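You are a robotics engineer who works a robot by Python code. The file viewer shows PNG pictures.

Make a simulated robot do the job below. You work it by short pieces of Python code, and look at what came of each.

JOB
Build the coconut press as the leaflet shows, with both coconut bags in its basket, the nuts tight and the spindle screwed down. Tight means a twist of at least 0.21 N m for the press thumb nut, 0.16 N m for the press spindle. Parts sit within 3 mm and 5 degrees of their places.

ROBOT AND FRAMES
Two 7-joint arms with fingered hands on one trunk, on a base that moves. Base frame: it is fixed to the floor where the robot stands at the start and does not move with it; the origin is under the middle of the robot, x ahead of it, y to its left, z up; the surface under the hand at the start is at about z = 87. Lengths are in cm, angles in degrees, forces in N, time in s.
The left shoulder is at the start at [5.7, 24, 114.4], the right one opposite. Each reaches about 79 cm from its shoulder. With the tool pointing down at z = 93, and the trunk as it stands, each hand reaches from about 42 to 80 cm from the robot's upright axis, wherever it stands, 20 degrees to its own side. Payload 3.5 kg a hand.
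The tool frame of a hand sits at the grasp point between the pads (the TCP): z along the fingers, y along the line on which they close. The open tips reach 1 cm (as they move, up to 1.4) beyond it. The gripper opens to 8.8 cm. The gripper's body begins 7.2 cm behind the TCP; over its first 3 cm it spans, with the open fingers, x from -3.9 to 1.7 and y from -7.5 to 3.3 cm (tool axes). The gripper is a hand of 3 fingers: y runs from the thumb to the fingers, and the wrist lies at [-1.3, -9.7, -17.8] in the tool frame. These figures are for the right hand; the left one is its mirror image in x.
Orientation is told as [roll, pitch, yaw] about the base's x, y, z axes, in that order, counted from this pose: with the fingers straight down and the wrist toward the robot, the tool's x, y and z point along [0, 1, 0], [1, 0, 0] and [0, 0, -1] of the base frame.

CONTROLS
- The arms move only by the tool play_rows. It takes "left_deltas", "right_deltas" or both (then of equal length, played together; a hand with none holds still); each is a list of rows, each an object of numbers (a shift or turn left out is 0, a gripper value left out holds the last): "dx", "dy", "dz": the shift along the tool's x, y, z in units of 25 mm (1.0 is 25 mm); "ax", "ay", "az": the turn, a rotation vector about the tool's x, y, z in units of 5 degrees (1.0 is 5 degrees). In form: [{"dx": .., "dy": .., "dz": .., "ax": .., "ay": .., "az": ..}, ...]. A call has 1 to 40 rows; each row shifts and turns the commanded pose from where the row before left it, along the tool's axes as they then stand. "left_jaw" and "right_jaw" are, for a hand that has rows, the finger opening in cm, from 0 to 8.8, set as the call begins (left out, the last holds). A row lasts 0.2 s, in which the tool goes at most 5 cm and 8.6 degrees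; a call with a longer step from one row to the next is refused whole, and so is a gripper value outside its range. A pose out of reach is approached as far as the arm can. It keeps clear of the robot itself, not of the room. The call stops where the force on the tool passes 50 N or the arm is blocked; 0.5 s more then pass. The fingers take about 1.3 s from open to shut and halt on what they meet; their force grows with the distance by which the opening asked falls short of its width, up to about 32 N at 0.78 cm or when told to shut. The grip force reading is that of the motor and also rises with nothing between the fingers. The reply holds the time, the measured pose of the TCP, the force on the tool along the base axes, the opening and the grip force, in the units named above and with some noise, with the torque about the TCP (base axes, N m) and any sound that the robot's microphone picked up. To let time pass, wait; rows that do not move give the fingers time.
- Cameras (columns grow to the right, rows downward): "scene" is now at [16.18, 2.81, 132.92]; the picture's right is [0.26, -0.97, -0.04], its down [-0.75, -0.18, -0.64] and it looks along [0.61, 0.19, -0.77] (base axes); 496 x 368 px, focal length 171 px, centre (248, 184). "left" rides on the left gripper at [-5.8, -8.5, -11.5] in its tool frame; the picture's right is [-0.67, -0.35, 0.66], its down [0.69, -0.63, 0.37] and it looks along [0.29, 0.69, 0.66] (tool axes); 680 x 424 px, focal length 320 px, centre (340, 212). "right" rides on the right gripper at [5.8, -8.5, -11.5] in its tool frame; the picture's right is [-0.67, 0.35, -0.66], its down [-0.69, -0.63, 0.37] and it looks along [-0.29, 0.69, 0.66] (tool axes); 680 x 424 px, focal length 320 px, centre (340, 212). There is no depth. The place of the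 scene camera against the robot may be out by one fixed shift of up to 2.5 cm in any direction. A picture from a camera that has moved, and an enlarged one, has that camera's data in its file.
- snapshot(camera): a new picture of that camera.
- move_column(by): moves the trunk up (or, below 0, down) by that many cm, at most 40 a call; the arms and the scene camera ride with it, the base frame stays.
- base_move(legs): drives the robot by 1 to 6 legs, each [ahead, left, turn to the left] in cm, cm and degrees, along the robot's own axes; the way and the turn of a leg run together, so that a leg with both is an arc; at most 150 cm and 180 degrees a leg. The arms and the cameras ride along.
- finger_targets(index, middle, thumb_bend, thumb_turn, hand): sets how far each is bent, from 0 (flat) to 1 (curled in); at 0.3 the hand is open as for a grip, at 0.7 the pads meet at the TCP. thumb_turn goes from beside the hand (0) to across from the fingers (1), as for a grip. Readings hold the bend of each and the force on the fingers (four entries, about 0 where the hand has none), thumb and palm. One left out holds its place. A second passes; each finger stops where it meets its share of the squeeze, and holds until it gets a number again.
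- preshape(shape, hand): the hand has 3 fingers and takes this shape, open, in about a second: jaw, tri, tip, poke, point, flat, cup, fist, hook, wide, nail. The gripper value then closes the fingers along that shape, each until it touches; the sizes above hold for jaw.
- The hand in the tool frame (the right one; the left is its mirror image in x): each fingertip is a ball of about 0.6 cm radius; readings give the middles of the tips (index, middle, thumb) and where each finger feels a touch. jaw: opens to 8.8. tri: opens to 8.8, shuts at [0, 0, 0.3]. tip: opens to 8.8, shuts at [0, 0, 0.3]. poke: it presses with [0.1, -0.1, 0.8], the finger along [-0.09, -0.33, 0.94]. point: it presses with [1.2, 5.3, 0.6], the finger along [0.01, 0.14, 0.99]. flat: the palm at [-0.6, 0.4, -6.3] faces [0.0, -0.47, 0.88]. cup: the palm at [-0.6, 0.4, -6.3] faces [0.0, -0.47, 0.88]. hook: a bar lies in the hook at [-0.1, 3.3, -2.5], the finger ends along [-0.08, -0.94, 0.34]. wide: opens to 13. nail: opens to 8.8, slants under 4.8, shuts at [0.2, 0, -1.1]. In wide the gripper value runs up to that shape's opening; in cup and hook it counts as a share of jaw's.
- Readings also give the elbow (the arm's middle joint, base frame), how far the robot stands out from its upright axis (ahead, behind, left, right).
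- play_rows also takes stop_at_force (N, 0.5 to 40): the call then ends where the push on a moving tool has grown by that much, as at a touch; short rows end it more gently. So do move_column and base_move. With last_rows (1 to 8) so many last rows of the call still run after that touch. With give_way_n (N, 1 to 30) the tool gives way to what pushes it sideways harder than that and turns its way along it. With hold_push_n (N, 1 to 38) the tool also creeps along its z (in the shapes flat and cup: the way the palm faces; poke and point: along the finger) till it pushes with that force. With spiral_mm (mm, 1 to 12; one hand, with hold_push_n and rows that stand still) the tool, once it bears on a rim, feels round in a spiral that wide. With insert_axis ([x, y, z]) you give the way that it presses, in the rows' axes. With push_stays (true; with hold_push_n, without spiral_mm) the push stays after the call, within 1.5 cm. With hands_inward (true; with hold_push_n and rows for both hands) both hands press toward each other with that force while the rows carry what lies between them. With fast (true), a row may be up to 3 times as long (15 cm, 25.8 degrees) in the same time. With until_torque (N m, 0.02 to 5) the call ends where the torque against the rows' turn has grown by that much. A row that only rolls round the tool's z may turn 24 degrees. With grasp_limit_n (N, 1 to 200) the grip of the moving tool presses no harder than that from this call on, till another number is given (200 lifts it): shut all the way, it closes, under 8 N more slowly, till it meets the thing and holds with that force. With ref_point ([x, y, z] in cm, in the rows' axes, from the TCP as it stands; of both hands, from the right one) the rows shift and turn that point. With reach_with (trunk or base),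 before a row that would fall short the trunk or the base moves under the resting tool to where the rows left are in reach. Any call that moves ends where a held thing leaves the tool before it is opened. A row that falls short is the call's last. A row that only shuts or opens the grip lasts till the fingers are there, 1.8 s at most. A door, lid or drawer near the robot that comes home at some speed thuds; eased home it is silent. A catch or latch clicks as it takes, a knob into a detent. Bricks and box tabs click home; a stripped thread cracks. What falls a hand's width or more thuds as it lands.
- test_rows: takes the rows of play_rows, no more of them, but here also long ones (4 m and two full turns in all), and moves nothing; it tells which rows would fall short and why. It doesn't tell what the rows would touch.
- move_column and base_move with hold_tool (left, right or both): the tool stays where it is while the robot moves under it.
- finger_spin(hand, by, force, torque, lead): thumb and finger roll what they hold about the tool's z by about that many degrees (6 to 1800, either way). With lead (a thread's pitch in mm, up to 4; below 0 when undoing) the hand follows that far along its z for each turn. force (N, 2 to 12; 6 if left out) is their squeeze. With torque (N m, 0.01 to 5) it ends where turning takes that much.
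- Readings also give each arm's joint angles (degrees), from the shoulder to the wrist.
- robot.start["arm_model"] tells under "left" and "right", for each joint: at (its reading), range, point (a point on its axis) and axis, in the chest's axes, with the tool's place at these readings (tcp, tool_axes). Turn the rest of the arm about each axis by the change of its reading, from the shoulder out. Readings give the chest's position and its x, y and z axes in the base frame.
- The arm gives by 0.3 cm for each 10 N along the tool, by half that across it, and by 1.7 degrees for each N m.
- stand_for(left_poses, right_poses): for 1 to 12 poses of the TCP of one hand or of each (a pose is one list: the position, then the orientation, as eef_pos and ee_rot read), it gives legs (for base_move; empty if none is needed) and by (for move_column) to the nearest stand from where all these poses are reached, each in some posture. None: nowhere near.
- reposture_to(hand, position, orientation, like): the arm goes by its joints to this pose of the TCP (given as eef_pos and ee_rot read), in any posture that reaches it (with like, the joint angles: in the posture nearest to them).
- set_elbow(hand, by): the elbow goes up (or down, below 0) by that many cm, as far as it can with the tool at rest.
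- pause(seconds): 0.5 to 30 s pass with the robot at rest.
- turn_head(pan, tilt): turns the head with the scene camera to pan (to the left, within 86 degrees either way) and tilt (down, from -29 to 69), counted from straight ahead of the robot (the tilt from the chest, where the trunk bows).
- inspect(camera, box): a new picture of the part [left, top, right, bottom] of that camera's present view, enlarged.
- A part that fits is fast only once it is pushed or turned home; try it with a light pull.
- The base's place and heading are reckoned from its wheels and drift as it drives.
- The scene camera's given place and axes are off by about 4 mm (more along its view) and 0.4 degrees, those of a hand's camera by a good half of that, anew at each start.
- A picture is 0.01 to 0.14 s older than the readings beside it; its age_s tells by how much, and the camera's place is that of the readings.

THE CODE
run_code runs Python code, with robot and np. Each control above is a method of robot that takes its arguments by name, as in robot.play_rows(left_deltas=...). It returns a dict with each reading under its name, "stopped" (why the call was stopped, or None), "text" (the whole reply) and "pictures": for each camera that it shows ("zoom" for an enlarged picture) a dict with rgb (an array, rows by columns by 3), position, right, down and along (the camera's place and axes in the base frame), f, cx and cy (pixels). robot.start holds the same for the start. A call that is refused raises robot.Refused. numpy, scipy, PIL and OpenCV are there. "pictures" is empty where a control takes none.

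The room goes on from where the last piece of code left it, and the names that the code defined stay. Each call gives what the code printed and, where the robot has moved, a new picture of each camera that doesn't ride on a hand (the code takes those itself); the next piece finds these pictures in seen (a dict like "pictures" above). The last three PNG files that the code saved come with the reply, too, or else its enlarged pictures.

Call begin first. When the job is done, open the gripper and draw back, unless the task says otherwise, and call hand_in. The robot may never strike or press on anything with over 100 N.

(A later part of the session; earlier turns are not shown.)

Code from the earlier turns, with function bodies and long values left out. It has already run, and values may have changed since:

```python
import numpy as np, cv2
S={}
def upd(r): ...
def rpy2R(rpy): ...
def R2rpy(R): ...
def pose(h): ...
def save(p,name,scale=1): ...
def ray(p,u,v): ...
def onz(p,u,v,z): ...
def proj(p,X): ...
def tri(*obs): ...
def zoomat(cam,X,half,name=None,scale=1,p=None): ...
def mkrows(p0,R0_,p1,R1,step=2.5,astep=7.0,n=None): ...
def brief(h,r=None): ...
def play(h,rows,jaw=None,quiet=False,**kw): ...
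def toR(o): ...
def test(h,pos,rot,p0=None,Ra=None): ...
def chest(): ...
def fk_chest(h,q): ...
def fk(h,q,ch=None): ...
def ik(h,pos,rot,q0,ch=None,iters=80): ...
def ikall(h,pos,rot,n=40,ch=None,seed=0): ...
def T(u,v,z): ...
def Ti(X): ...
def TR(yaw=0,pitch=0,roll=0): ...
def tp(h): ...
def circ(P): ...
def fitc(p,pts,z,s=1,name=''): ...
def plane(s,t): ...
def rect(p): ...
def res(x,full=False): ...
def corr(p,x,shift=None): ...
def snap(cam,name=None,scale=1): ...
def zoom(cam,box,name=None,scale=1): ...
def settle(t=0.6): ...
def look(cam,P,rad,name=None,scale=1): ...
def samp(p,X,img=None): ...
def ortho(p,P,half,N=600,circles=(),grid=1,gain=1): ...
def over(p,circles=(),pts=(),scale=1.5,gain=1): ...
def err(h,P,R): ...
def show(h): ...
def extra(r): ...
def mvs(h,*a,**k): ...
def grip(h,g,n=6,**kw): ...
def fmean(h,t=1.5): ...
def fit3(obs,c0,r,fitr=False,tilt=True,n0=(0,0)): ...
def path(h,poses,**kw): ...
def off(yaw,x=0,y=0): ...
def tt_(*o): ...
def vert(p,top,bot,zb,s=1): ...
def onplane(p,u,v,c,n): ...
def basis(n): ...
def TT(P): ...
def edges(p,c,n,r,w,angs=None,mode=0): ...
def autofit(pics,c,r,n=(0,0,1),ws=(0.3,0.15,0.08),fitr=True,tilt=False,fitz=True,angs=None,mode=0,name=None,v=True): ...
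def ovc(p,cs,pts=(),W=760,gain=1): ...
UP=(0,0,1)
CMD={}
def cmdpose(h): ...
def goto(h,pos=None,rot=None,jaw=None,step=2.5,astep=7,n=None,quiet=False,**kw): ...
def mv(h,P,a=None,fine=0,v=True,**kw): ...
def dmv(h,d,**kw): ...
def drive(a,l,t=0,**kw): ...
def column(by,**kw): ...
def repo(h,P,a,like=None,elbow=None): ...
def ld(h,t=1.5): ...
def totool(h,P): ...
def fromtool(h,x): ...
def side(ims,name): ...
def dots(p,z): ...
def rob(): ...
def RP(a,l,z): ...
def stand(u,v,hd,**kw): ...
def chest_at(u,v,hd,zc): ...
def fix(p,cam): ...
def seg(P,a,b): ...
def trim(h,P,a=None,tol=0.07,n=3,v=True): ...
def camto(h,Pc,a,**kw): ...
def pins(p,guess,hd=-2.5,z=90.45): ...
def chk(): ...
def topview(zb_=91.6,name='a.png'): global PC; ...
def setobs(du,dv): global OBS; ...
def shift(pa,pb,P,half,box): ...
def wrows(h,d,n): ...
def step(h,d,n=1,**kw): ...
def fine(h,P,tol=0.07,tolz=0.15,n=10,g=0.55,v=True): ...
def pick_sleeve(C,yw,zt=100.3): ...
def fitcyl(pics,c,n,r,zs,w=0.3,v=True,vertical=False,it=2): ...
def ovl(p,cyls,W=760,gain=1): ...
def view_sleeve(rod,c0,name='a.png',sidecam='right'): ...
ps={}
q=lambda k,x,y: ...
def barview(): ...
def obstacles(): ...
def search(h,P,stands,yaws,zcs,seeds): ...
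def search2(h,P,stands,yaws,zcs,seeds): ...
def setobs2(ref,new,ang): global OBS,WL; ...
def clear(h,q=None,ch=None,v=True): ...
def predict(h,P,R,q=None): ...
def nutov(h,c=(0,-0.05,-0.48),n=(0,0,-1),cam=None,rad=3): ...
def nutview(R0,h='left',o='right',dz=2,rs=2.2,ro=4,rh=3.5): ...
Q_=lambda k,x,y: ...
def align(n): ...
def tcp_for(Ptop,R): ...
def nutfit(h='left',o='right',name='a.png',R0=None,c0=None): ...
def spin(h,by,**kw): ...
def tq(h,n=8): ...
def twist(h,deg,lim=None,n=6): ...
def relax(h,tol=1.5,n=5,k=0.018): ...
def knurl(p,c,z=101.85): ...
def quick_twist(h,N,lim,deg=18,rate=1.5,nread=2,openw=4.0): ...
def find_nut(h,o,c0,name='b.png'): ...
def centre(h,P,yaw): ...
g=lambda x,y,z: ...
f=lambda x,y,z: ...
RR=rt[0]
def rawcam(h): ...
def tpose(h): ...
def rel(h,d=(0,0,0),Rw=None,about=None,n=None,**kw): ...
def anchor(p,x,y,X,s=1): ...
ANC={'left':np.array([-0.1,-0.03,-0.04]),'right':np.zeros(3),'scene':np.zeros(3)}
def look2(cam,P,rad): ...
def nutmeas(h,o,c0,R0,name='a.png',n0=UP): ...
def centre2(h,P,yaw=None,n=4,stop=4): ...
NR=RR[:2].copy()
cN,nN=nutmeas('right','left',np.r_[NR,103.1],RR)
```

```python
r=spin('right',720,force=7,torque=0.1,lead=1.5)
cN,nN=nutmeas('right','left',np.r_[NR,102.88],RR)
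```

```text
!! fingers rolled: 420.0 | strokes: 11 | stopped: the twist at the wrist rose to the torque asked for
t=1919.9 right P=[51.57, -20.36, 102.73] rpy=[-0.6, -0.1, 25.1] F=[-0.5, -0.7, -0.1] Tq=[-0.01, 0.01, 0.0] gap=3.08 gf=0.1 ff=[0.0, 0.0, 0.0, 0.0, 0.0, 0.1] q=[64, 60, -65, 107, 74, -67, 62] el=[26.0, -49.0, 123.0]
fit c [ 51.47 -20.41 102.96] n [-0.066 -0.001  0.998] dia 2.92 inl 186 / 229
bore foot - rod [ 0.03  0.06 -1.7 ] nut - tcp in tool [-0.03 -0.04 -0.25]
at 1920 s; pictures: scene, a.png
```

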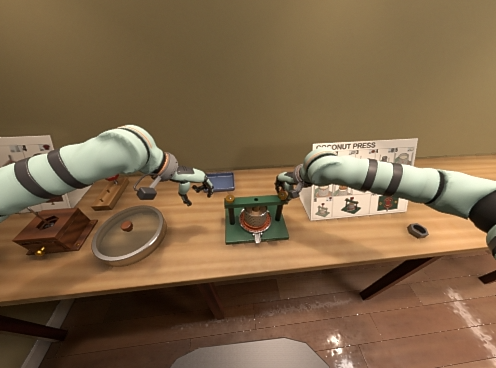

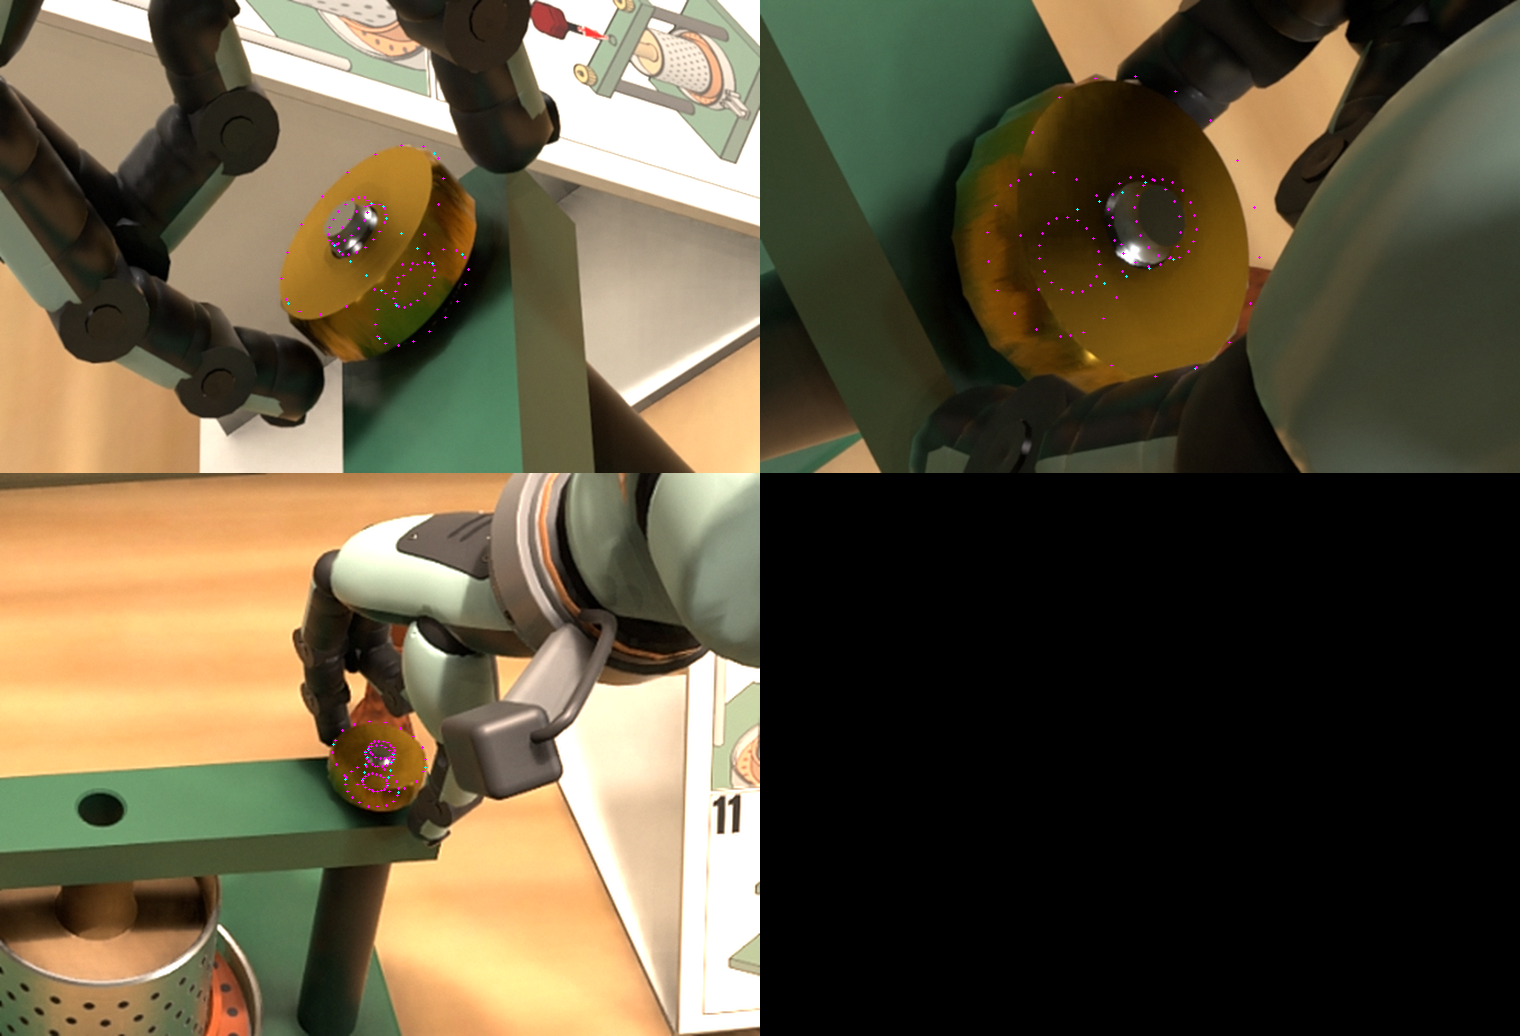

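```python
def tighten(h,N,target,deg=2.5,nmax=10,Fmax=7,openw=4.2,hold=2):
    play(h,[{}]*2,jaw=0,grasp_limit_n=N,quiet=True)
    def rep(tag):
        t=Ti(S[h+'_ft_torque'])[2];F=Ti(S[h+'_ft_force']);ff=S[h+'_finger forces'];tips=S[h+'_fingertips']
        print(tag,'t',S['time'],'yaw',tp(h)[1][2],'Tz',round(t,3),'F',F.round(1),'ff',ff[0],ff[1],ff[4],'tips',tips[0],tips[2]);return t,F
    t,F=rep('grip');best=[]
    for i in range(nmax):
        if np.linalg.norm(F[:2])>Fmax: print('side load');break
        r=play(h,[dict(az=deg/5)],quiet=True);extra(r);t,F=rep('step')
        if t>target:
            for j in range(hold):
                settle(0.5);t,F=rep('hold')
                if np.linalg.norm(F[:2])>Fmax: break
            break
    play(h,[{}]*3,jaw=openw,quiet=True);CMD.pop(h,None);settle(0.5);show(h)
grip('right',4.0,n=2);rel('right',(0,0,3.5))
upd(robot.preshape(shape='tri',hand='right'));grip('right',4.1,n=5)
NR=np.array([51.52,-20.45])
centre2('right',(*NR,102.6),35)
kk=[look2('left',(*NR,102.4),2.2)]
tighten('right',18,0.28)
kk.append(look2('left',(*NR,102.4),2.2));side([knurl(k,NR) for k in kk],'a.png')
```

```text
t=1920.8 right P=[51.57, -20.36, 102.73] rpy=[-0.6, -0.1, 25.1] F=[0.9, -0.5, 0.3] Tq=[-0.01, -0.01, 0.0] gap=3.72 gf=0.0 ff=[0.1, 0.0, 0.1, 0.0, 0.0, 0.0] q=[64, 60, -65, 107, 74, -67, 62] el=[26.0, -49.0, 123.0]
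   tips [[0.04, 2.54, 0.38], [-0.75, -0.27, -4.0], [0.01, -2.72, 0.32]]
t=1926.5 right P=[51.42, -20.52, 106.15] rpy=[-0.6, -0.1, 25.1] F=[-0.7, 0.5, -0.1] Tq=[0.01, -0.01, 0.01] gap=4.12 gf=0.0 ff=[0.1, 0.0, 0.1, 0.0, 0.0, 0.0] q=[68, 62, -64, 109, 80, -70, 62] el=[26.0, -49.0, 126.0]
   tips [[0.75, 2.72, 0.29], [-0.65, 2.72, 0.28], [-0.02, -2.69, 0.19]]
centred [ 0.02 -0.07  0.09] [ 0.1  0.  34.7]
grip t 1936.2 yaw 34.8 Tz 0.02 F [1.6 0.5 0.7] ff 5.9 6.1 10.5 tips [0.74, 1.92, 0.36] [0.01, -1.83, 0.28]
step t 1936.9 yaw 32.5 Tz 0.03 F [ 0.7 -0.3 -1. ] ff 7.2 8.3 14.4 tips [0.84, 1.86, 0.37] [-0.17, -1.72, 0.2]
step t 1937.6 yaw 30.2 Tz 0.11 F [0.6 0.8 0.2] ff 6.9 8.6 15.3 tips [0.76, 1.82, 0.28] [-0.2, -1.67, 0.2]
step t 1938.3 yaw 27.8 Tz 0.09 F [-0.4  1.1  0.3] ff 6.8 9.0 14.6 tips [0.76, 1.82, 0.28] [-0.01, -1.78, 0.22]
step t 1938.8 yaw 25.0 Tz 0.15 F [ 1.1  2.7 -0.4] ff 6.7 9.9 14.3 tips [0.76, 1.82, 0.28] [-0.01, -1.78, 0.22]
step t 1939.2 yaw 22.8 Tz 0.17 F [0.4 2.8 0.5] ff 7.2 9.9 14.4 tips [0.76, 1.82, 0.28] [-0.01, -1.78, 0.22]
step t 1939.7 yaw 20.2 Tz 0.16 F [ 1.4  2.5 -1.1] ff 8.9 8.6 14.2 tips [0.76, 1.82, 0.28] [-0.01, -1.78, 0.22]
step t 1940.2 yaw 17.9 Tz 0.19 F [-0.2  4.   0. ] ff 9.2 8.6 14.6 tips [0.64, 1.79, 0.33] [-0.01, -1.78, 0.22]
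step t 1940.7 yaw 15.5 Tz 0.25 F [0.4 2.3 0.5] ff 9.3 8.6 14.7 tips [0.64, 1.79, 0.33] [-0.01, -1.78, 0.22]
step t 1941.3 yaw 12.7 Tz 0.23 F [-0.8  1.9  0.1] ff 9.5 8.5 14.7 tips [0.64, 1.79, 0.33] [-0.13, -1.7, 0.21]
step t 1941.9 yaw 10.4 Tz 0.26 F [-1.8  1.5  0. ] ff 9.5 8.4 15.0 tips [0.64, 1.79, 0.33] [-0.13, -1.7, 0.21]
t=1943.9 right P=[51.51, -20.51, 102.56] rpy=[0.1, 0.2, 9.9] F=[0.3, 0.2, 0.5] Tq=[0.02, -0.02, -0.01] gap=4.23 gf=0.0 ff=[0.0, 0.0, 0.0, 0.0, 0.1, 0.1] q=[65, 57, -66, 109, 70, -79, 85] el=[27.0, -48.0, 123.0]
at 1944 s; pictures: scene, a.png
```

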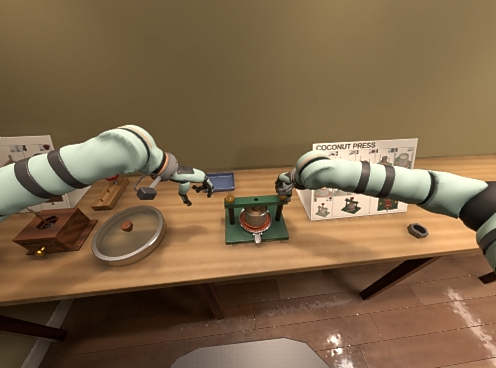

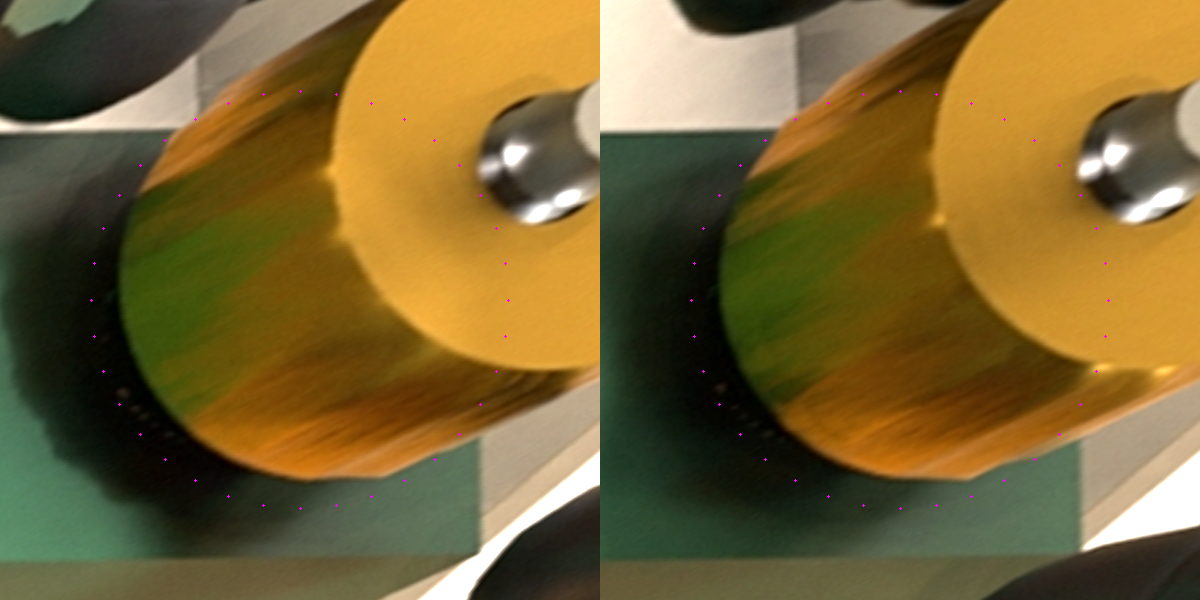

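```python
centre2('right',(*NR,102.6),35)
tighten('right',20,0.315,deg=2.0,nmax=10)
kk.append(look2('left',(*NR,102.4),2.2));side([knurl(k,NR) for k in kk[-2:]],'a.png')
```

```text
centred [-0.02  0.03  0.18] [ 0.1  0.  34.7]
grip t 1954.2 yaw 34.7 Tz 0.05 F [-1.4  0.9  0.6] ff 8.7 8.1 16.3 tips [0.8, 1.47, 0.34] [-0.03, -1.47, 0.08]
step t 1954.7 yaw 33.5 Tz 0.09 F [-0.7  0.4  0.9] ff 8.5 7.9 16.4 tips [0.65, 1.47, 0.31] [-0.11, -1.61, 0.19]
step t 1955.3 yaw 31.1 Tz 0.11 F [-0.2  0.4  0.1] ff 8.4 8.6 17.1 tips [0.72, 1.38, 0.28] [-0.3, -1.6, 0.18]
step t 1955.8 yaw 29.2 Tz 0.19 F [0.  0.6 1.1] ff 8.5 8.8 17.6 tips [0.72, 1.38, 0.28] [-0.34, -1.46, 0.19]
step t 1956.5 yaw 27.4 Tz 0.22 F [-0.4  0.7  0.1] ff 9.5 8.9 18.1 tips [0.72, 1.38, 0.28] [-0.34, -1.46, 0.19]
step t 1957.0 yaw 25.5 Tz 0.26 F [-0.8  1.2 -0.7] ff 10.8 8.8 18.8 tips [0.72, 1.38, 0.28] [-0.27, -1.57, 0.12]
step t 1957.6 yaw 23.5 Tz 0.27 F [1.5 1.9 0.6] ff 11.1 8.8 19.1 tips [0.89, 1.51, 0.32] [-0.13, -1.5, 0.08]
step t 1958.1 yaw 21.4 Tz 0.28 F [ 0.7 -0.3 -0.2] ff 10.5 8.6 19.5 tips [0.89, 1.51, 0.32] [-0.13, -1.5, 0.08]
step t 1958.6 yaw 19.6 Tz 0.26 F [0.7 1.1 0. ] ff 10.6 7.9 18.7 tips [0.75, 1.38, 0.28] [-0.13, -1.56, 0.25]
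step t 1959.3 yaw 17.1 Tz 0.31 F [ 1.4  0.9 -0.4] ff 11.6 8.2 19.8 tips [0.84, 1.53, 0.29] [-0.13, -1.56, 0.25]
step t 1960.2 yaw 15.6 Tz 0.3 F [ 0.8 -0.3  0.2] ff 11.6 7.6 20.5 tips [0.84, 1.53, 0.29] [-0.13, -1.56, 0.25]
t=1962.5 right P=[51.38, -20.43, 102.52] rpy=[0.2, 0.1, 15.1] F=[-0.1, 0.4, 0.2] Tq=[-0.0, -0.01, 0.01] gap=4.16 gf=0.2 ff=[0.0, 0.1, 0.1, 0.1, 0.0, 0.0] q=[64, 58, -65, 109, 71, -75, 77] el=[27.0, -48.0, 123.0]
at 1963 s; pictures: scene, a.png
```

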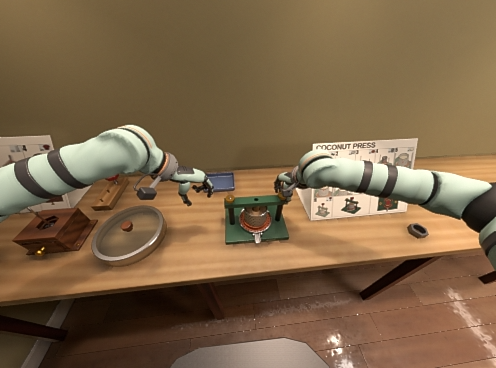

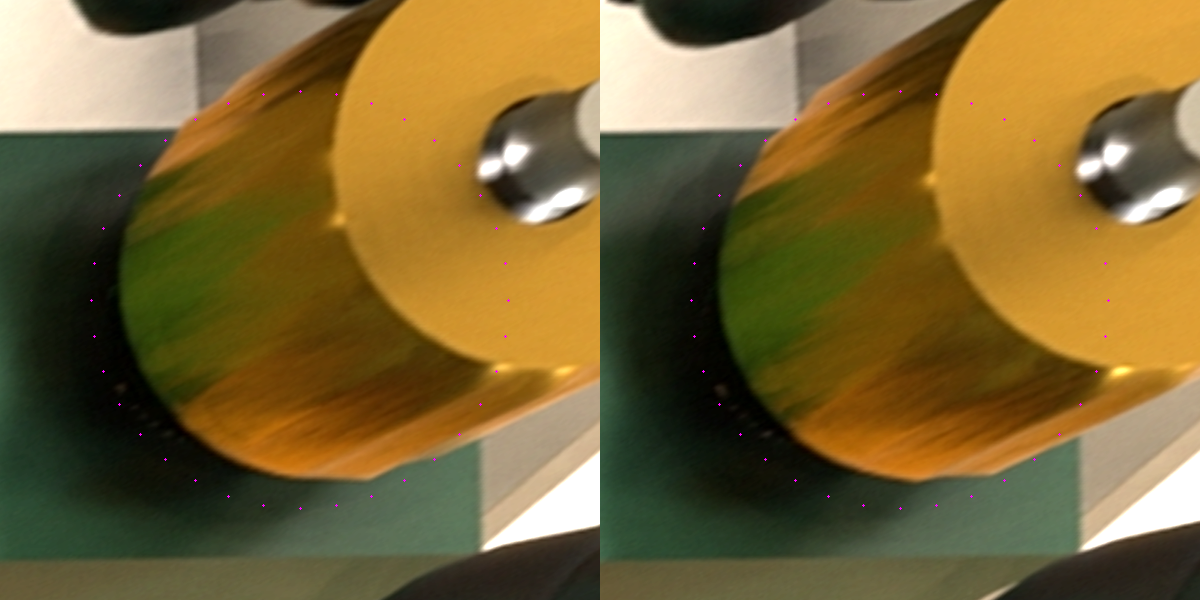

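```python
rel('right',(0,0,7))
mvs('left',(47,19,110),-70)
ANC['left']=np.zeros(3)
NL=np.array([51.55,-2.75])
test('right',T(*NL,102.6),TR(15))
mvs('right',(*NL,109),38,step=1.2)
mvs('right',(*NL,106.5),38,step=0.6)
nutview((*NL,103.2),h='right',o='left',dz=0,rs=1.5,ro=2.2,rh=2.2)
```

```text
t=1969.8 left P=[46.88, 18.84, 109.86] rpy=[-0.4, -0.5, -70.2] F=[-0.1, 1.0, -0.2] Tq=[-0.04, 0.01, 0.02] gap=4.21 gf=0.1 ff=[0.0, 0.0, 0.2, 0.0, 0.1, 0.0] q=[57, 71, -46, 100, 129, -76, -15] el=[20.0, 43.0, 125.0]
every row is in reach
right fingertips at the last pose, as now bent (base frame): [[51.0, 17.9, 102.2], [51.9, 16.7, 102.2], [47.0, 14.2, 102.3]]
t=1974.3 right P=[51.69, -2.86, 108.88] rpy=[0.2, -0.1, 37.8] F=[0.1, -0.7, -0.6] Tq=[0.0, 0.01, -0.02] gap=4.16 gf=0.1 ff=[0.1, 0.0, 0.0, 0.0, 0.0, 0.0] q=[79, 36, -65, 94, 83, -77, 61] el=[33.0, -36.0, 125.0]
t=1976.3 right P=[51.68, -3.0, 106.29] rpy=[0.2, -0.1, 37.8] F=[0.4, 0.5, -0.3] Tq=[-0.0, 0.02, 0.03] gap=4.16 gf=0.1 ff=[0.0, 0.0, 0.0, 0.1, 0.0, 0.1] q=[76, 35, -66, 93, 79, -75, 60] el=[33.0, -36.0, 123.0]
at 1976 s; pictures: scene, a.png
```

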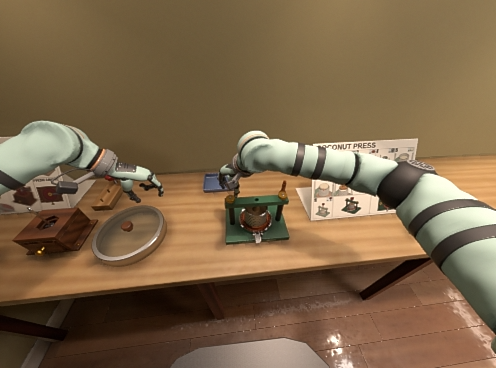

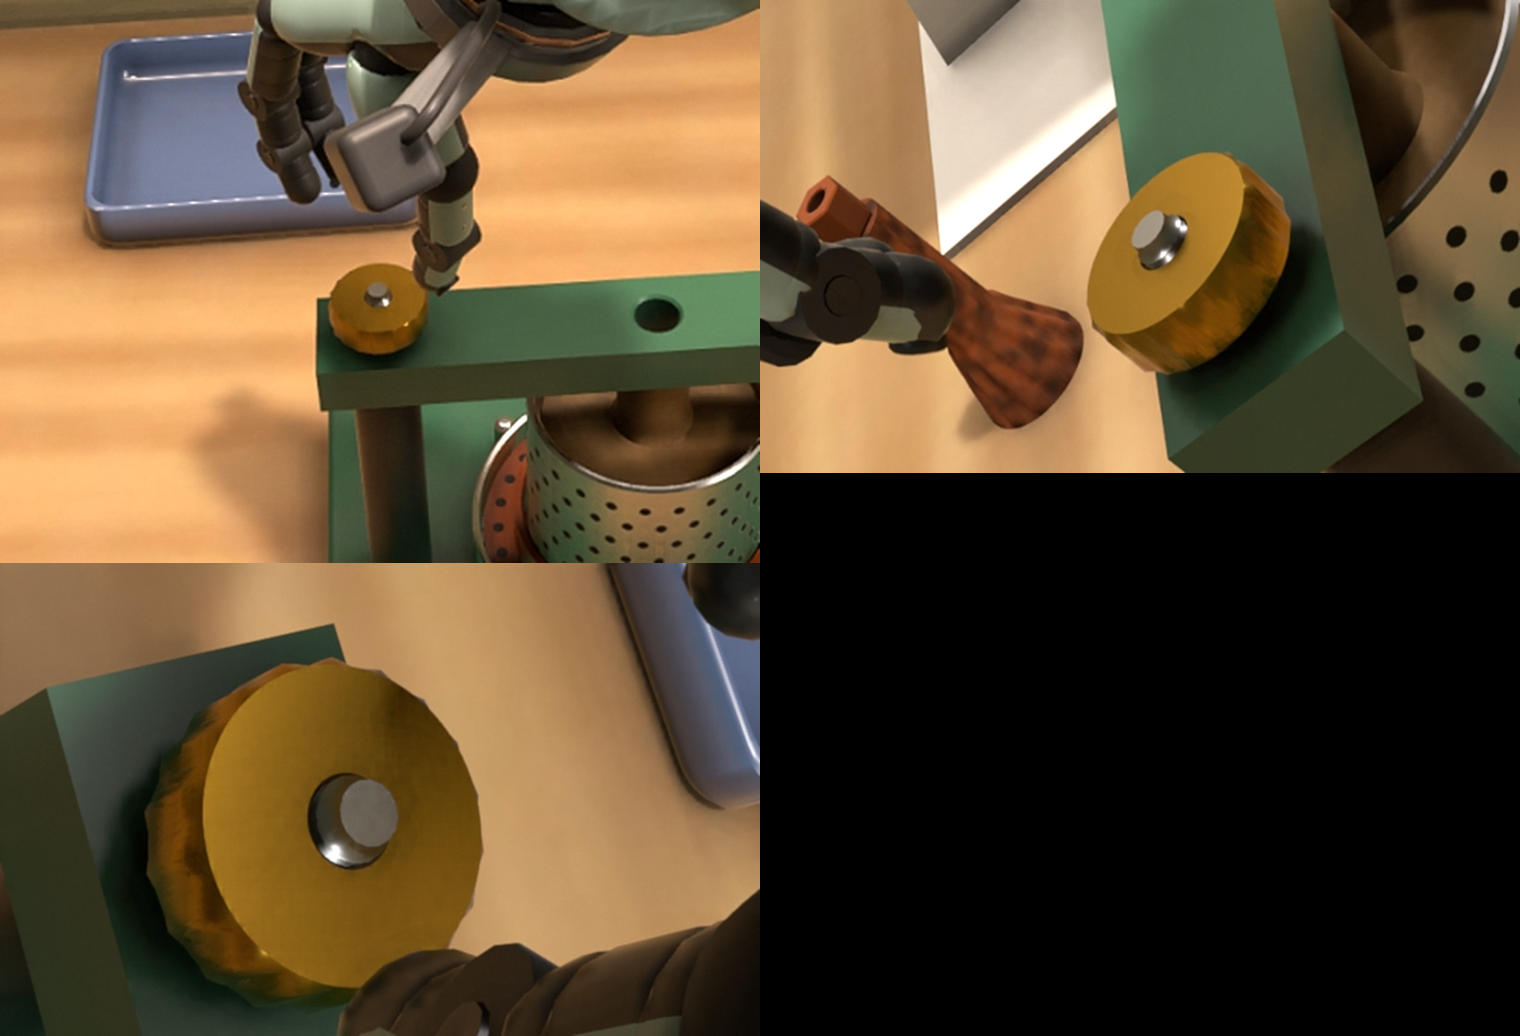

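```python
rt=tt_(Q_('s',376.5,289),Q_('o',388,229),Q_('h',368.5,250));print(rt)
NL=rt[0][:2]
centre2('right',(*NL,102.55),38)
kl=[look2('left',(*NL,102.4),2.2)]
tighten('right',20,0.305,deg=2.0,nmax=12)
kl.append(look2('left',(*NL,102.4),2.2));side([knurl(k,NL) for k in kl[-2:]],'a.png')
```

```text
(array([ 51.31,  -2.8 , 103.15]), [0.05, 0.02, 0.07])
centred [-0.11 -0.01 -0.05] [-0.1  0.4 37.8]
grip t 1986.0 yaw 37.8 Tz -0.05 F [-1.7  1.7  1. ] ff 0.6 0.1 0.9 tips [0.68, 1.4, 0.36] [0.17, -1.52, 0.27]
step t 1986.7 yaw 36.2 Tz 0.04 F [-3.5  5.6  0.7] ff 7.6 6.0 12.0 tips [0.81, 1.08, 0.3] [0.12, -1.3, 0.18]
step t 1987.3 yaw 34.3 Tz 0.03 F [-4.9  6.9  0.4] ff 10.1 9.9 16.5 tips [0.88, 0.89, 0.25] [0.27, -1.24, 0.23]
side load
t=1990.0 right P=[51.04, -2.73, 102.5] rpy=[-0.1, 0.3, 34.3] F=[0.0, 0.1, 0.2] Tq=[0.01, 0.01, 0.02] gap=4.2 gf=0.1 ff=[0.0, 0.0, 0.0, 0.0, 0.0, 0.1] q=[74, 33, -69, 94, 73, -74, 66] el=[33.0, -36.0, 121.0]
at 1990 s; pictures: scene, a.png
```

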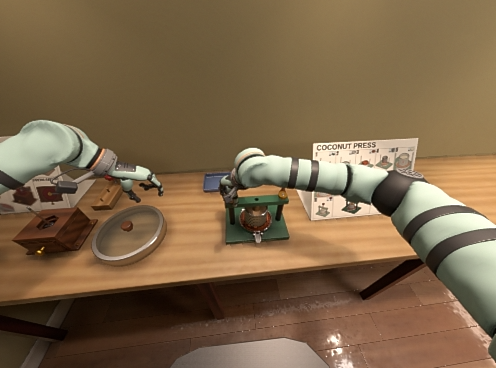

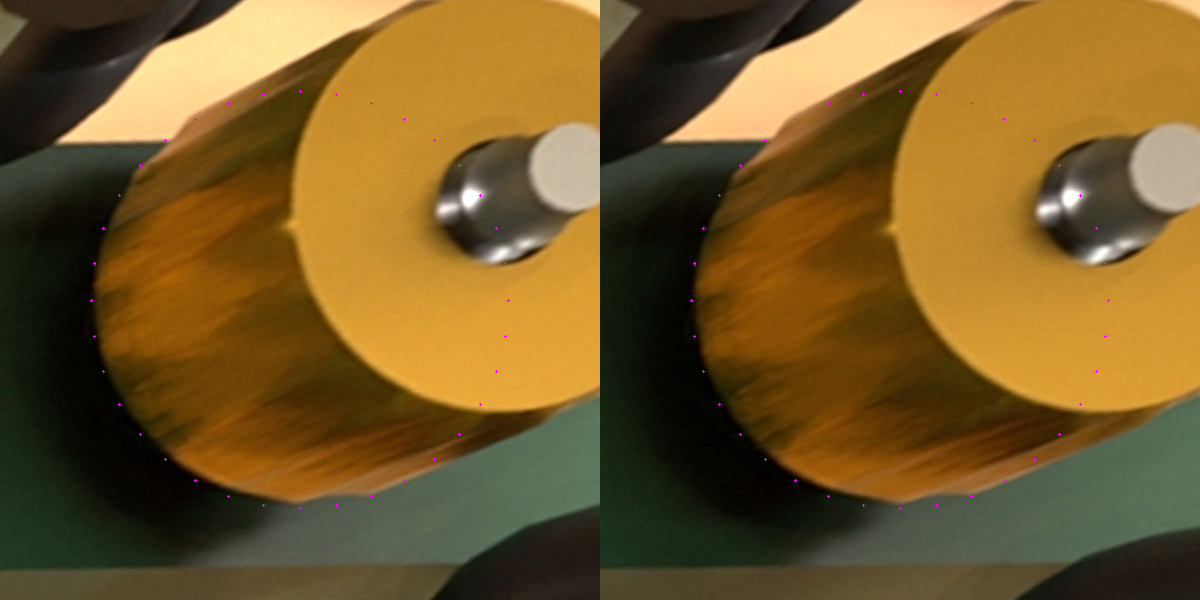

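```python
centre2('right',(*NL,102.6),38)
grip('right',0,grasp_limit_n=5,n=5);ld('right',0.5);print(S['right_fingertips'],tpose('right').round(2))
C=np.r_[NL,102.6]
vs=[look('scene',C,1.5),look('left',C,3),look('right',C,3)]
grip('right',4.2,n=3)
side([ovl(v,[],gain=1.5) for v in vs],'a.png')
```

```text
centred [ 0.01 -0.07  0.01] [ 0.  -0.2 37.8]
t=1997.9 right P=[51.33, -3.01, 102.63] rpy=[-0.1, -0.1, 37.8] F=[-0.7, -0.8, -1.4] Tq=[0.0, 0.0, 0.01] gap=2.07 gf=3.7 ff=[1.1, 1.7, 0.1, 0.1, 3.1, 0.0] q=[73, 34, -68, 93, 74, -71, 60] el=[33.0, -37.0, 121.0]
   tips [[0.7, 1.57, 0.36], [-0.71, 1.48, 0.29], [0.08, -1.72, 0.26]]
meanF [-0.27 -0.41  0.04] Tq [ 0.   -0.02  0.04] ff [1.1, 2.5, 0.0, 0.1, 3.8, 0.0] touch [[0.68, 1.38, 0.35], [-0.63, 1.41, 0.46], [0.05, -1.49, 0.21]]
[[0.7, 1.57, 0.36], [-0.74, 1.48, 0.46], [0.08, -1.72, 0.26]] [ 51.33  -2.89 102.62]
t=2000.2 right P=[51.33, -2.99, 102.62] rpy=[-0.1, -0.2, 37.9] F=[0.6, 0.3, 0.0] Tq=[0.03, -0.01, 0.04] gap=4.03 gf=0.0 ff=[0.0, 0.1, 0.1, 0.1, 0.0, 0.1] q=[73, 34, -68, 93, 74, -71, 60] el=[33.0, -37.0, 121.0]
   tips [[0.63, 2.72, 0.22], [-0.69, 2.7, 0.4], [0.04, -2.77, 0.32]]
at 2000 s; pictures: scene, a.png
```

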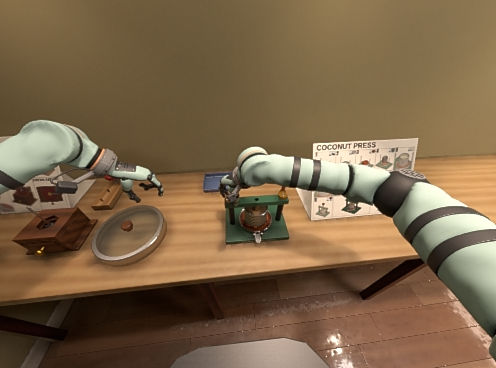

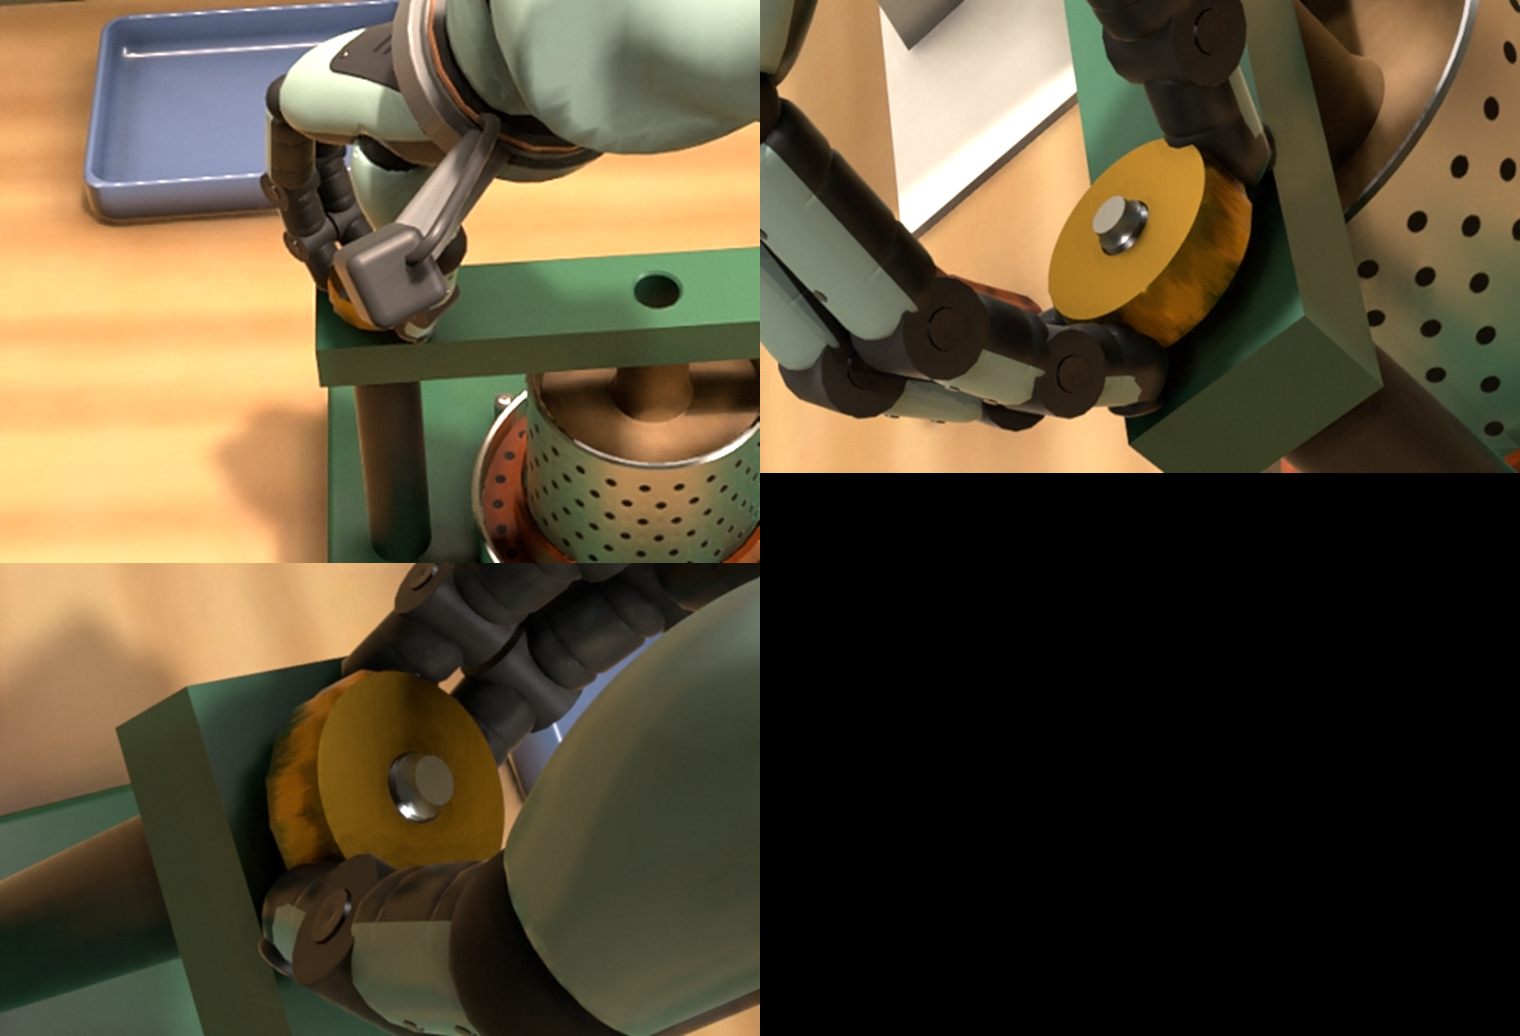

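```python
def tighten(h,N,target,deg=2.5,nmax=10,Fmax=9,openw=4.2,hold=2,k=0.012,over=1):
    play(h,[{}]*3,jaw=0,grasp_limit_n=N,quiet=True)
    def rep(tag):
        t=Ti(S[h+'_ft_torque'])[2];F=Ti(S[h+'_ft_force']);ff=S[h+'_finger forces'];tips=S[h+'_fingertips']
        print(tag,'t',S['time'],'yaw',tp(h)[1][2],'Tz',round(t,3),'F',F.round(1),'ff',ff[0],ff[1],ff[4],'tips',tips[0],tips[2]);return t,F
    t,F=rep('grip');cnt=0
    for i in range(nmax):
        if np.linalg.norm(F[:2])>Fmax: print('side load');break
        d=np.r_[F[:2]*k,0] if np.linalg.norm(F[:2])>2 else np.zeros(3)
        row=dict(wrows(h,d,1)[0]);row['az']=deg/5
        r=play(h,[row],quiet=True);extra(r);t,F=rep('step')
        if t>target:
            cnt+=1
            if cnt>=over:
                for j in range(hold):
                    settle(0.5);t,F=rep('hold')
                    if np.linalg.norm(F[:2])>Fmax: break
                break
    play(h,[{}]*3,jaw=openw,quiet=True);CMD.pop(h,None);settle(0.5);show(h)
centre2('right',(*NL,102.6),25)
kl=[look2('left',(*NL,102.4),2.2)]
tighten('right',19,0.3,deg=2.0,nmax=12,over=2)
kl.append(look2('left',(*NL,102.4),2.2));side([knurl(k,NL) for k in kl[-2:]],'a.png')
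```

```text
centred [-0.24 -0.08 -0.09] [-0.2  0.2 24.7]
grip t 2009.2 yaw 24.7 Tz 0.03 F [-1.8 -0.2  0.3] ff 9.1 8.2 16.2 tips [0.83, 1.49, 0.4] [0.05, -1.25, 0.21]
step t 2009.8 yaw 22.8 Tz 0.03 F [-3.5 -1.6  1.1] ff 9.3 8.4 19.4 tips [0.79, 1.37, 0.28] [-0.04, -1.28, 0.28]
step t 2010.3 yaw 21.2 Tz 0.0 F [-1.  -0.9  0.9] ff 10.1 8.3 18.3 tips [0.79, 1.37, 0.28] [-0.11, -1.32, 0.29]
step t 2010.8 yaw 19.1 Tz 0.01 F [-2.1 -1.2  1.7] ff 9.4 8.1 18.6 tips [0.79, 1.37, 0.28] [-0.11, -1.32, 0.29]
step t 2011.3 yaw 17.3 Tz 0.05 F [-3.4  0.3  1. ] ff 9.9 8.7 18.6 tips [0.79, 1.37, 0.28] [-0.12, -1.33, 0.16]
step t 2011.9 yaw 14.9 Tz 0.04 F [-1.3 -0.   1.3] ff 9.8 8.6 17.7 tips [0.79, 1.37, 0.28] [-0.12, -1.33, 0.16]
step t 2012.3 yaw 13.2 Tz 0.0 F [-1.8  1.  -0.2] ff 10.2 8.2 18.7 tips [0.79, 1.37, 0.28] [-0.12, -1.33, 0.16]
step t 2012.7 yaw 11.1 Tz 0.02 F [-2.9 -0.6 -0.3] ff 9.8 8.3 18.5 tips [0.79, 1.37, 0.28] [-0.12, -1.33, 0.16]
step t 2013.1 yaw 9.3 Tz 0.03 F [-3.1 -0.3  0. ] ff 9.2 7.8 18.0 tips [0.79, 1.37, 0.28] [-0.12, -1.33, 0.16]
step t 2013.5 yaw 7.3 Tz 0.03 F [-1.7 -0.3  0.3] ff 9.6 8.1 18.6 tips [0.79, 1.37, 0.28] [-0.19, -1.28, 0.12]
step t 2014.0 yaw 5.0 Tz 0.03 F [-0.7  1.8  0.1] ff 11.1 7.9 17.1 tips [0.79, 1.37, 0.28] [-0.14, -1.31, 0.25]
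step t 2014.4 yaw 3.1 Tz 0.26 F [3.  4.7 2.9] ff 0.0 0.0 0.0 tips [0.8, 1.52, 0.26] [-0.14, -1.31, 0.25]
step t 2014.8 yaw 0.9 Tz 0.05 F [-1.2  1.   0.2] ff 10.6 8.9 18.6 tips [0.81, 1.42, 0.3] [-0.19, -1.3, 0.18]
t=2017.1 right P=[51.26, -2.84, 102.64] rpy=[0.2, -0.1, 0.9] F=[-0.1, -0.1, -0.5] Tq=[-0.02, -0.02, 0.01] gap=4.18 gf=0.1 ff=[0.0, 0.0, 0.1, 0.0, 0.0, 0.0] q=[77, 26, -71, 92, 72, -100, 113] el=[34.0, -32.0, 122.0]
at 2017 s; pictures: scene, a.png
```

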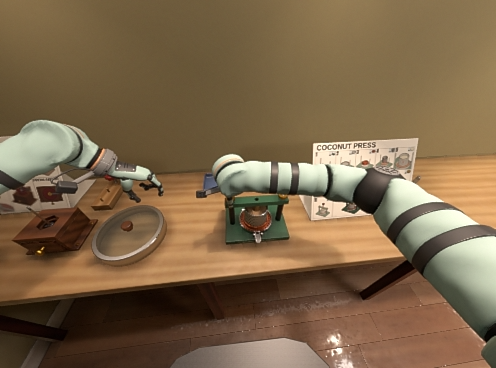

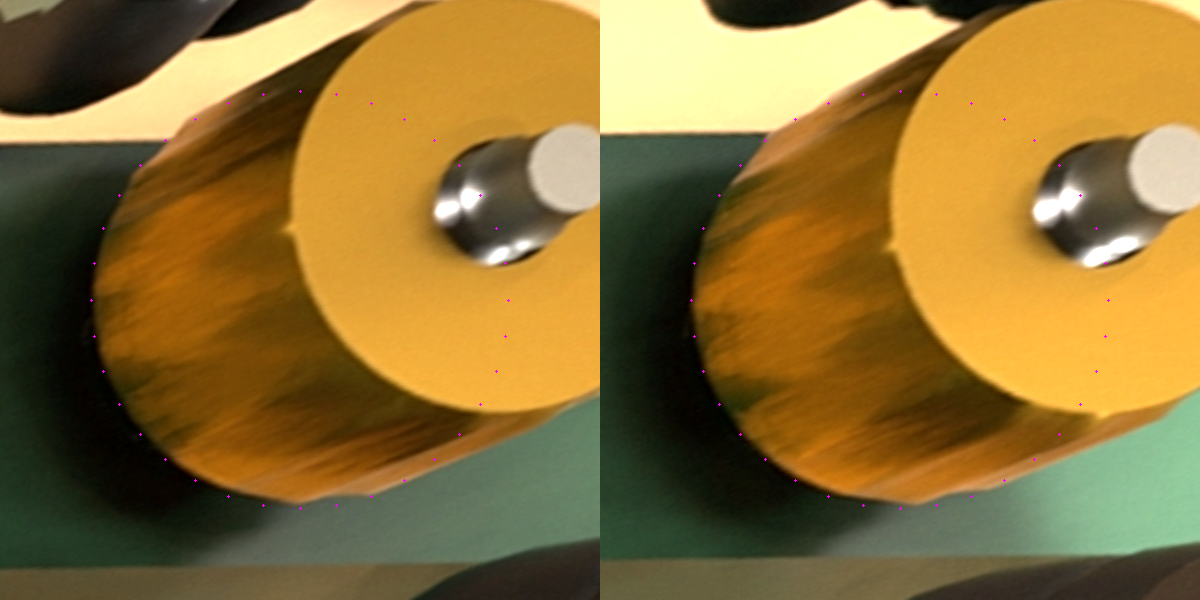

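```python
centre2('right',(*NL,102.6),32)
kl=[look2('left',(*NL,102.4),2.2)]
tighten('right',18,0.3,deg=2.5,nmax=12,over=2)
kl.append(look2('left',(*NL,102.4),2.2));side([knurl(k,NL) for k in kl[-2:]],'a.png')
```

```text
centred [0.1  0.09 0.01] [ 0.1  0.2 31.9]
grip t 2027.8 yaw 31.9 Tz 0.02 F [0.6 1.6 0.1] ff 6.0 4.8 10.1 tips [0.81, 1.63, 0.45] [0.02, -1.83, 0.21]
step t 2028.6 yaw 29.3 Tz 0.03 F [-1.3 -0.   0. ] ff 7.3 5.5 12.5 tips [0.83, 1.32, 0.38] [-0.08, -1.53, 0.18]
step t 2029.3 yaw 27.2 Tz 0.06 F [-2.2  0.5  1.4] ff 8.6 5.9 15.2 tips [0.9, 1.27, 0.35] [-0.08, -1.53, 0.18]
step t 2029.9 yaw 24.6 Tz 0.04 F [-0.1  0.1  0.3] ff 9.4 8.7 16.4 tips [0.81, 1.19, 0.39] [-0.17, -1.49, 0.23]
step t 2030.6 yaw 22.2 Tz 0.0 F [-1.2  0.1  0.1] ff 10.2 8.5 17.0 tips [0.9, 1.22, 0.38] [-0.3, -1.53, 0.25]
step t 2031.0 yaw 19.8 Tz 0.08 F [-1.4  1.5  0.2] ff 10.8 10.0 17.4 tips [0.84, 1.15, 0.41] [-0.3, -1.53, 0.25]
step t 2031.4 yaw 17.3 Tz 0.06 F [-0.4  1.3  1.2] ff 10.7 10.3 17.5 tips [0.84, 1.15, 0.41] [-0.37, -1.51, 0.14]
step t 2032.1 yaw 14.6 Tz 0.1 F [-1.2  1.7 -0.3] ff 12.2 10.2 18.8 tips [0.84, 1.15, 0.41] [-0.37, -1.51, 0.14]
step t 2032.5 yaw 12.2 Tz 0.17 F [-0.5  1.5  1.2] ff 12.2 10.8 18.9 tips [0.97, 1.04, 0.36] [-0.51, -1.38, 0.17]
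step t 2033.1 yaw 9.9 Tz 0.23 F [-0.5  3.3  1.3] ff 13.2 11.6 19.4 tips [0.99, 0.99, 0.26] [-0.51, -1.38, 0.17]
step t 2033.5 yaw 7.6 Tz 0.26 F [-1.5  1.2  0.8] ff 13.2 11.9 20.4 tips [0.83, 0.95, 0.25] [-0.51, -1.38, 0.17]
step t 2034.2 yaw 5.0 Tz 0.43 F [5.4 8.  3.3] ff 0.1 0.1 0.0 tips [0.99, 1.11, 0.43] [-0.2, -1.49, 0.19]
side load
t=2036.8 right P=[51.29, -2.72, 102.62] rpy=[-0.3, -0.1, 5.0] F=[-0.0, 0.5, 0.0] Tq=[-0.01, 0.0, -0.03] gap=4.13 gf=0.0 ff=[0.1, 0.0, 0.1, 0.1, 0.0, 0.1] q=[76, 27, -71, 92, 71, -96, 107] el=[33.0, -32.0, 122.0]
at 2037 s; pictures: scene, a.png
```

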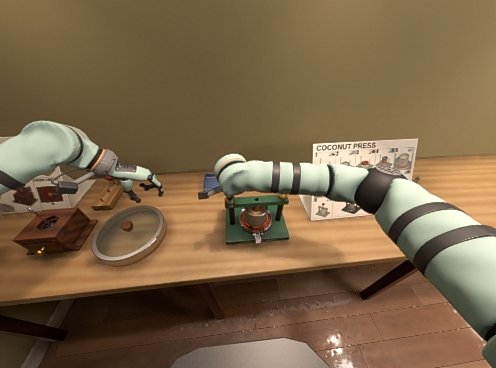

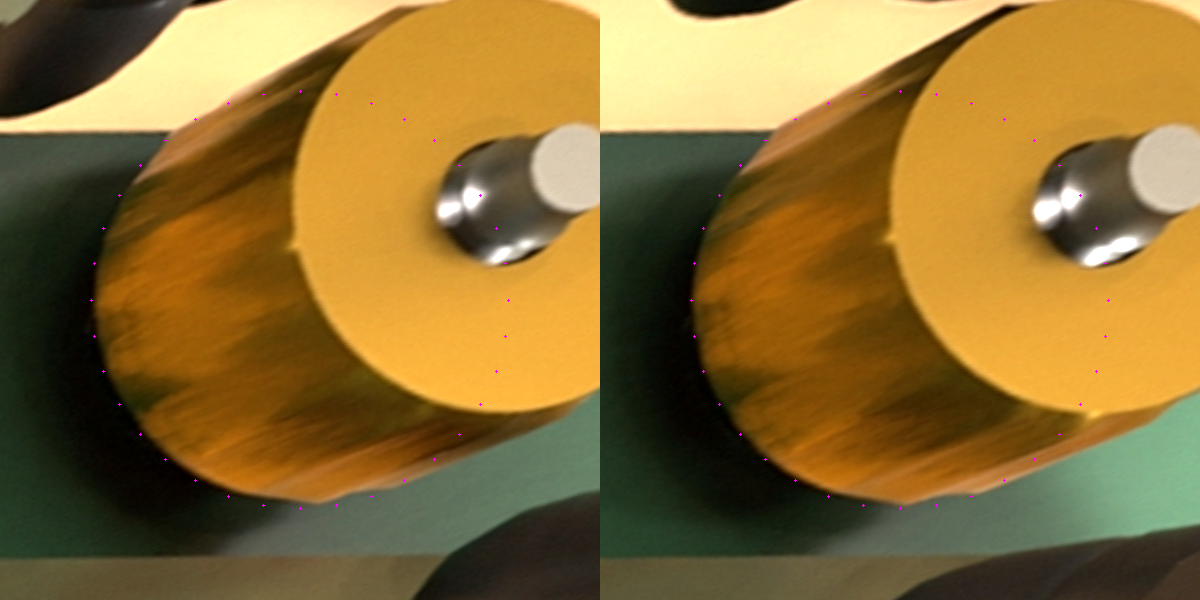

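```python
centre2('right',(*NL,102.7),50,n=2)
def probe(h,N=4):
    play(h,[{}]*4,jaw=0,grasp_limit_n=N,quiet=True);t=np.array(S[h+'_fingertips']);ff=S[h+'_finger forces']
    print('yaw',tp(h)[1][2],'r',np.linalg.norm(t[:,:2],axis=1).round(2),'z',t[:,2],'gap',S[h+'_finger_gap'],'ff',ff[0],ff[1],ff[4],'Tz',Ti(S[h+'_ft_torque'])[2].round(2),'touch',S.get(h+'_touch'))
    play(h,[{}]*2,jaw=3.6,quiet=True)
for i in range(11):
    probe('right')
    play('right',[dict(az=1.0)],quiet=True)
CMD.pop('right',None)
kl.append(look2('left',(*NL,102.4),2.2));side([knurl(k,NL) for k in kl[-2:]],'a.png')
```

```text
centred [-0.03 -0.05  0.01] [ 0.4  0.  49.6]
yaw 49.5 r [1.91 1.93 2.05] z [0.44 0.41 0.31] gap 2.27 ff 3.5 2.7 3.0 Tz 0.01 touch [[0.61, 1.41, 0.44], [-0.49, 1.46, 0.37], [0.05, -1.41, 0.3]]
yaw 44.6 r [1.8  1.69 1.8 ] z [0.32 0.32 0.19] gap 2.16 ff 1.9 1.1 2.7 Tz -0.01 touch [[0.8, 1.44, 0.36], [-0.68, 1.42, 0.27], [0.02, -1.52, 0.23]]
yaw 39.4 r [2.04 1.98 2.08] z [0.38 0.29 0.18] gap 2.6 ff 1.7 1.6 1.7 Tz -0.01 touch [[0.47, 1.52, 0.38], [-0.4, 1.5, 0.35], [-0.05, -1.34, 0.21]]
yaw 34.6 r [2.1  1.97 2.1 ] z [0.31 0.3  0.18] gap 2.74 ff 0.6 1.9 2.1 Tz 0.03 touch [[0.7, 1.55, 0.31], [-0.58, 1.42, 0.33], [0.06, -1.52, 0.2]]
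yaw 29.8 r [2.06 2.01 2.02] z [0.31 0.27 0.23] gap 2.64 ff 2.0 2.4 3.2 Tz -0.01 touch [[0.54, 1.44, 0.23], [-0.67, 1.34, 0.26], [0.01, -1.52, 0.19]]
yaw 24.6 r [1.96 2.04 1.93] z [0.39 0.27 0.23] gap 2.67 ff 2.9 1.8 2.9 Tz -0.02 touch [[0.73, 1.58, 0.44], [-0.65, 1.49, 0.27], [-0.08, -1.37, 0.2]]
yaw 19.9 r [2.   1.97 1.97] z [0.34 0.31 0.23] gap 2.72 ff 0.5 2.1 1.7 Tz -0.01 touch [[0.47, 1.46, 0.32], [-0.56, 1.54, 0.33], [0.0, -1.41, 0.26]]
yaw 14.4 r [2.03 2.03 1.9 ] z [0.31 0.38 0.16] gap 2.61 ff 1.4 2.1 2.3 Tz 0.02 touch [[0.48, 1.55, 0.29], [-0.46, 1.49, 0.44], [-0.05, -1.37, 0.21]]
yaw 9.8 r [2.03 2.06 2.03] z [0.32 0.34 0.37] gap 2.59 ff 1.7 1.3 3.1 Tz 0.02 touch [[0.57, 1.45, 0.29], [-0.52, 1.43, 0.28], [-0.03, -1.53, 0.31]]
yaw 4.5 r [2.01 1.98 1.94] z [0.47 0.32 0.3 ] gap 2.46 ff 2.8 1.6 4.6 Tz 0.04 touch [[0.74, 1.37, 0.39], [-0.61, 1.36, 0.32], [-0.04, -1.49, 0.15]]
yaw -0.3 r [1.96 2.02 1.96] z [0.35 0.35 0.29] gap 2.27 ff 3.6 1.6 4.5 Tz -0.01 touch [[0.58, 1.41, 0.35], [-0.66, 1.4, 0.31], [0.11, -1.43, 0.27]]
at 2084 s; pictures: scene, a.png
```

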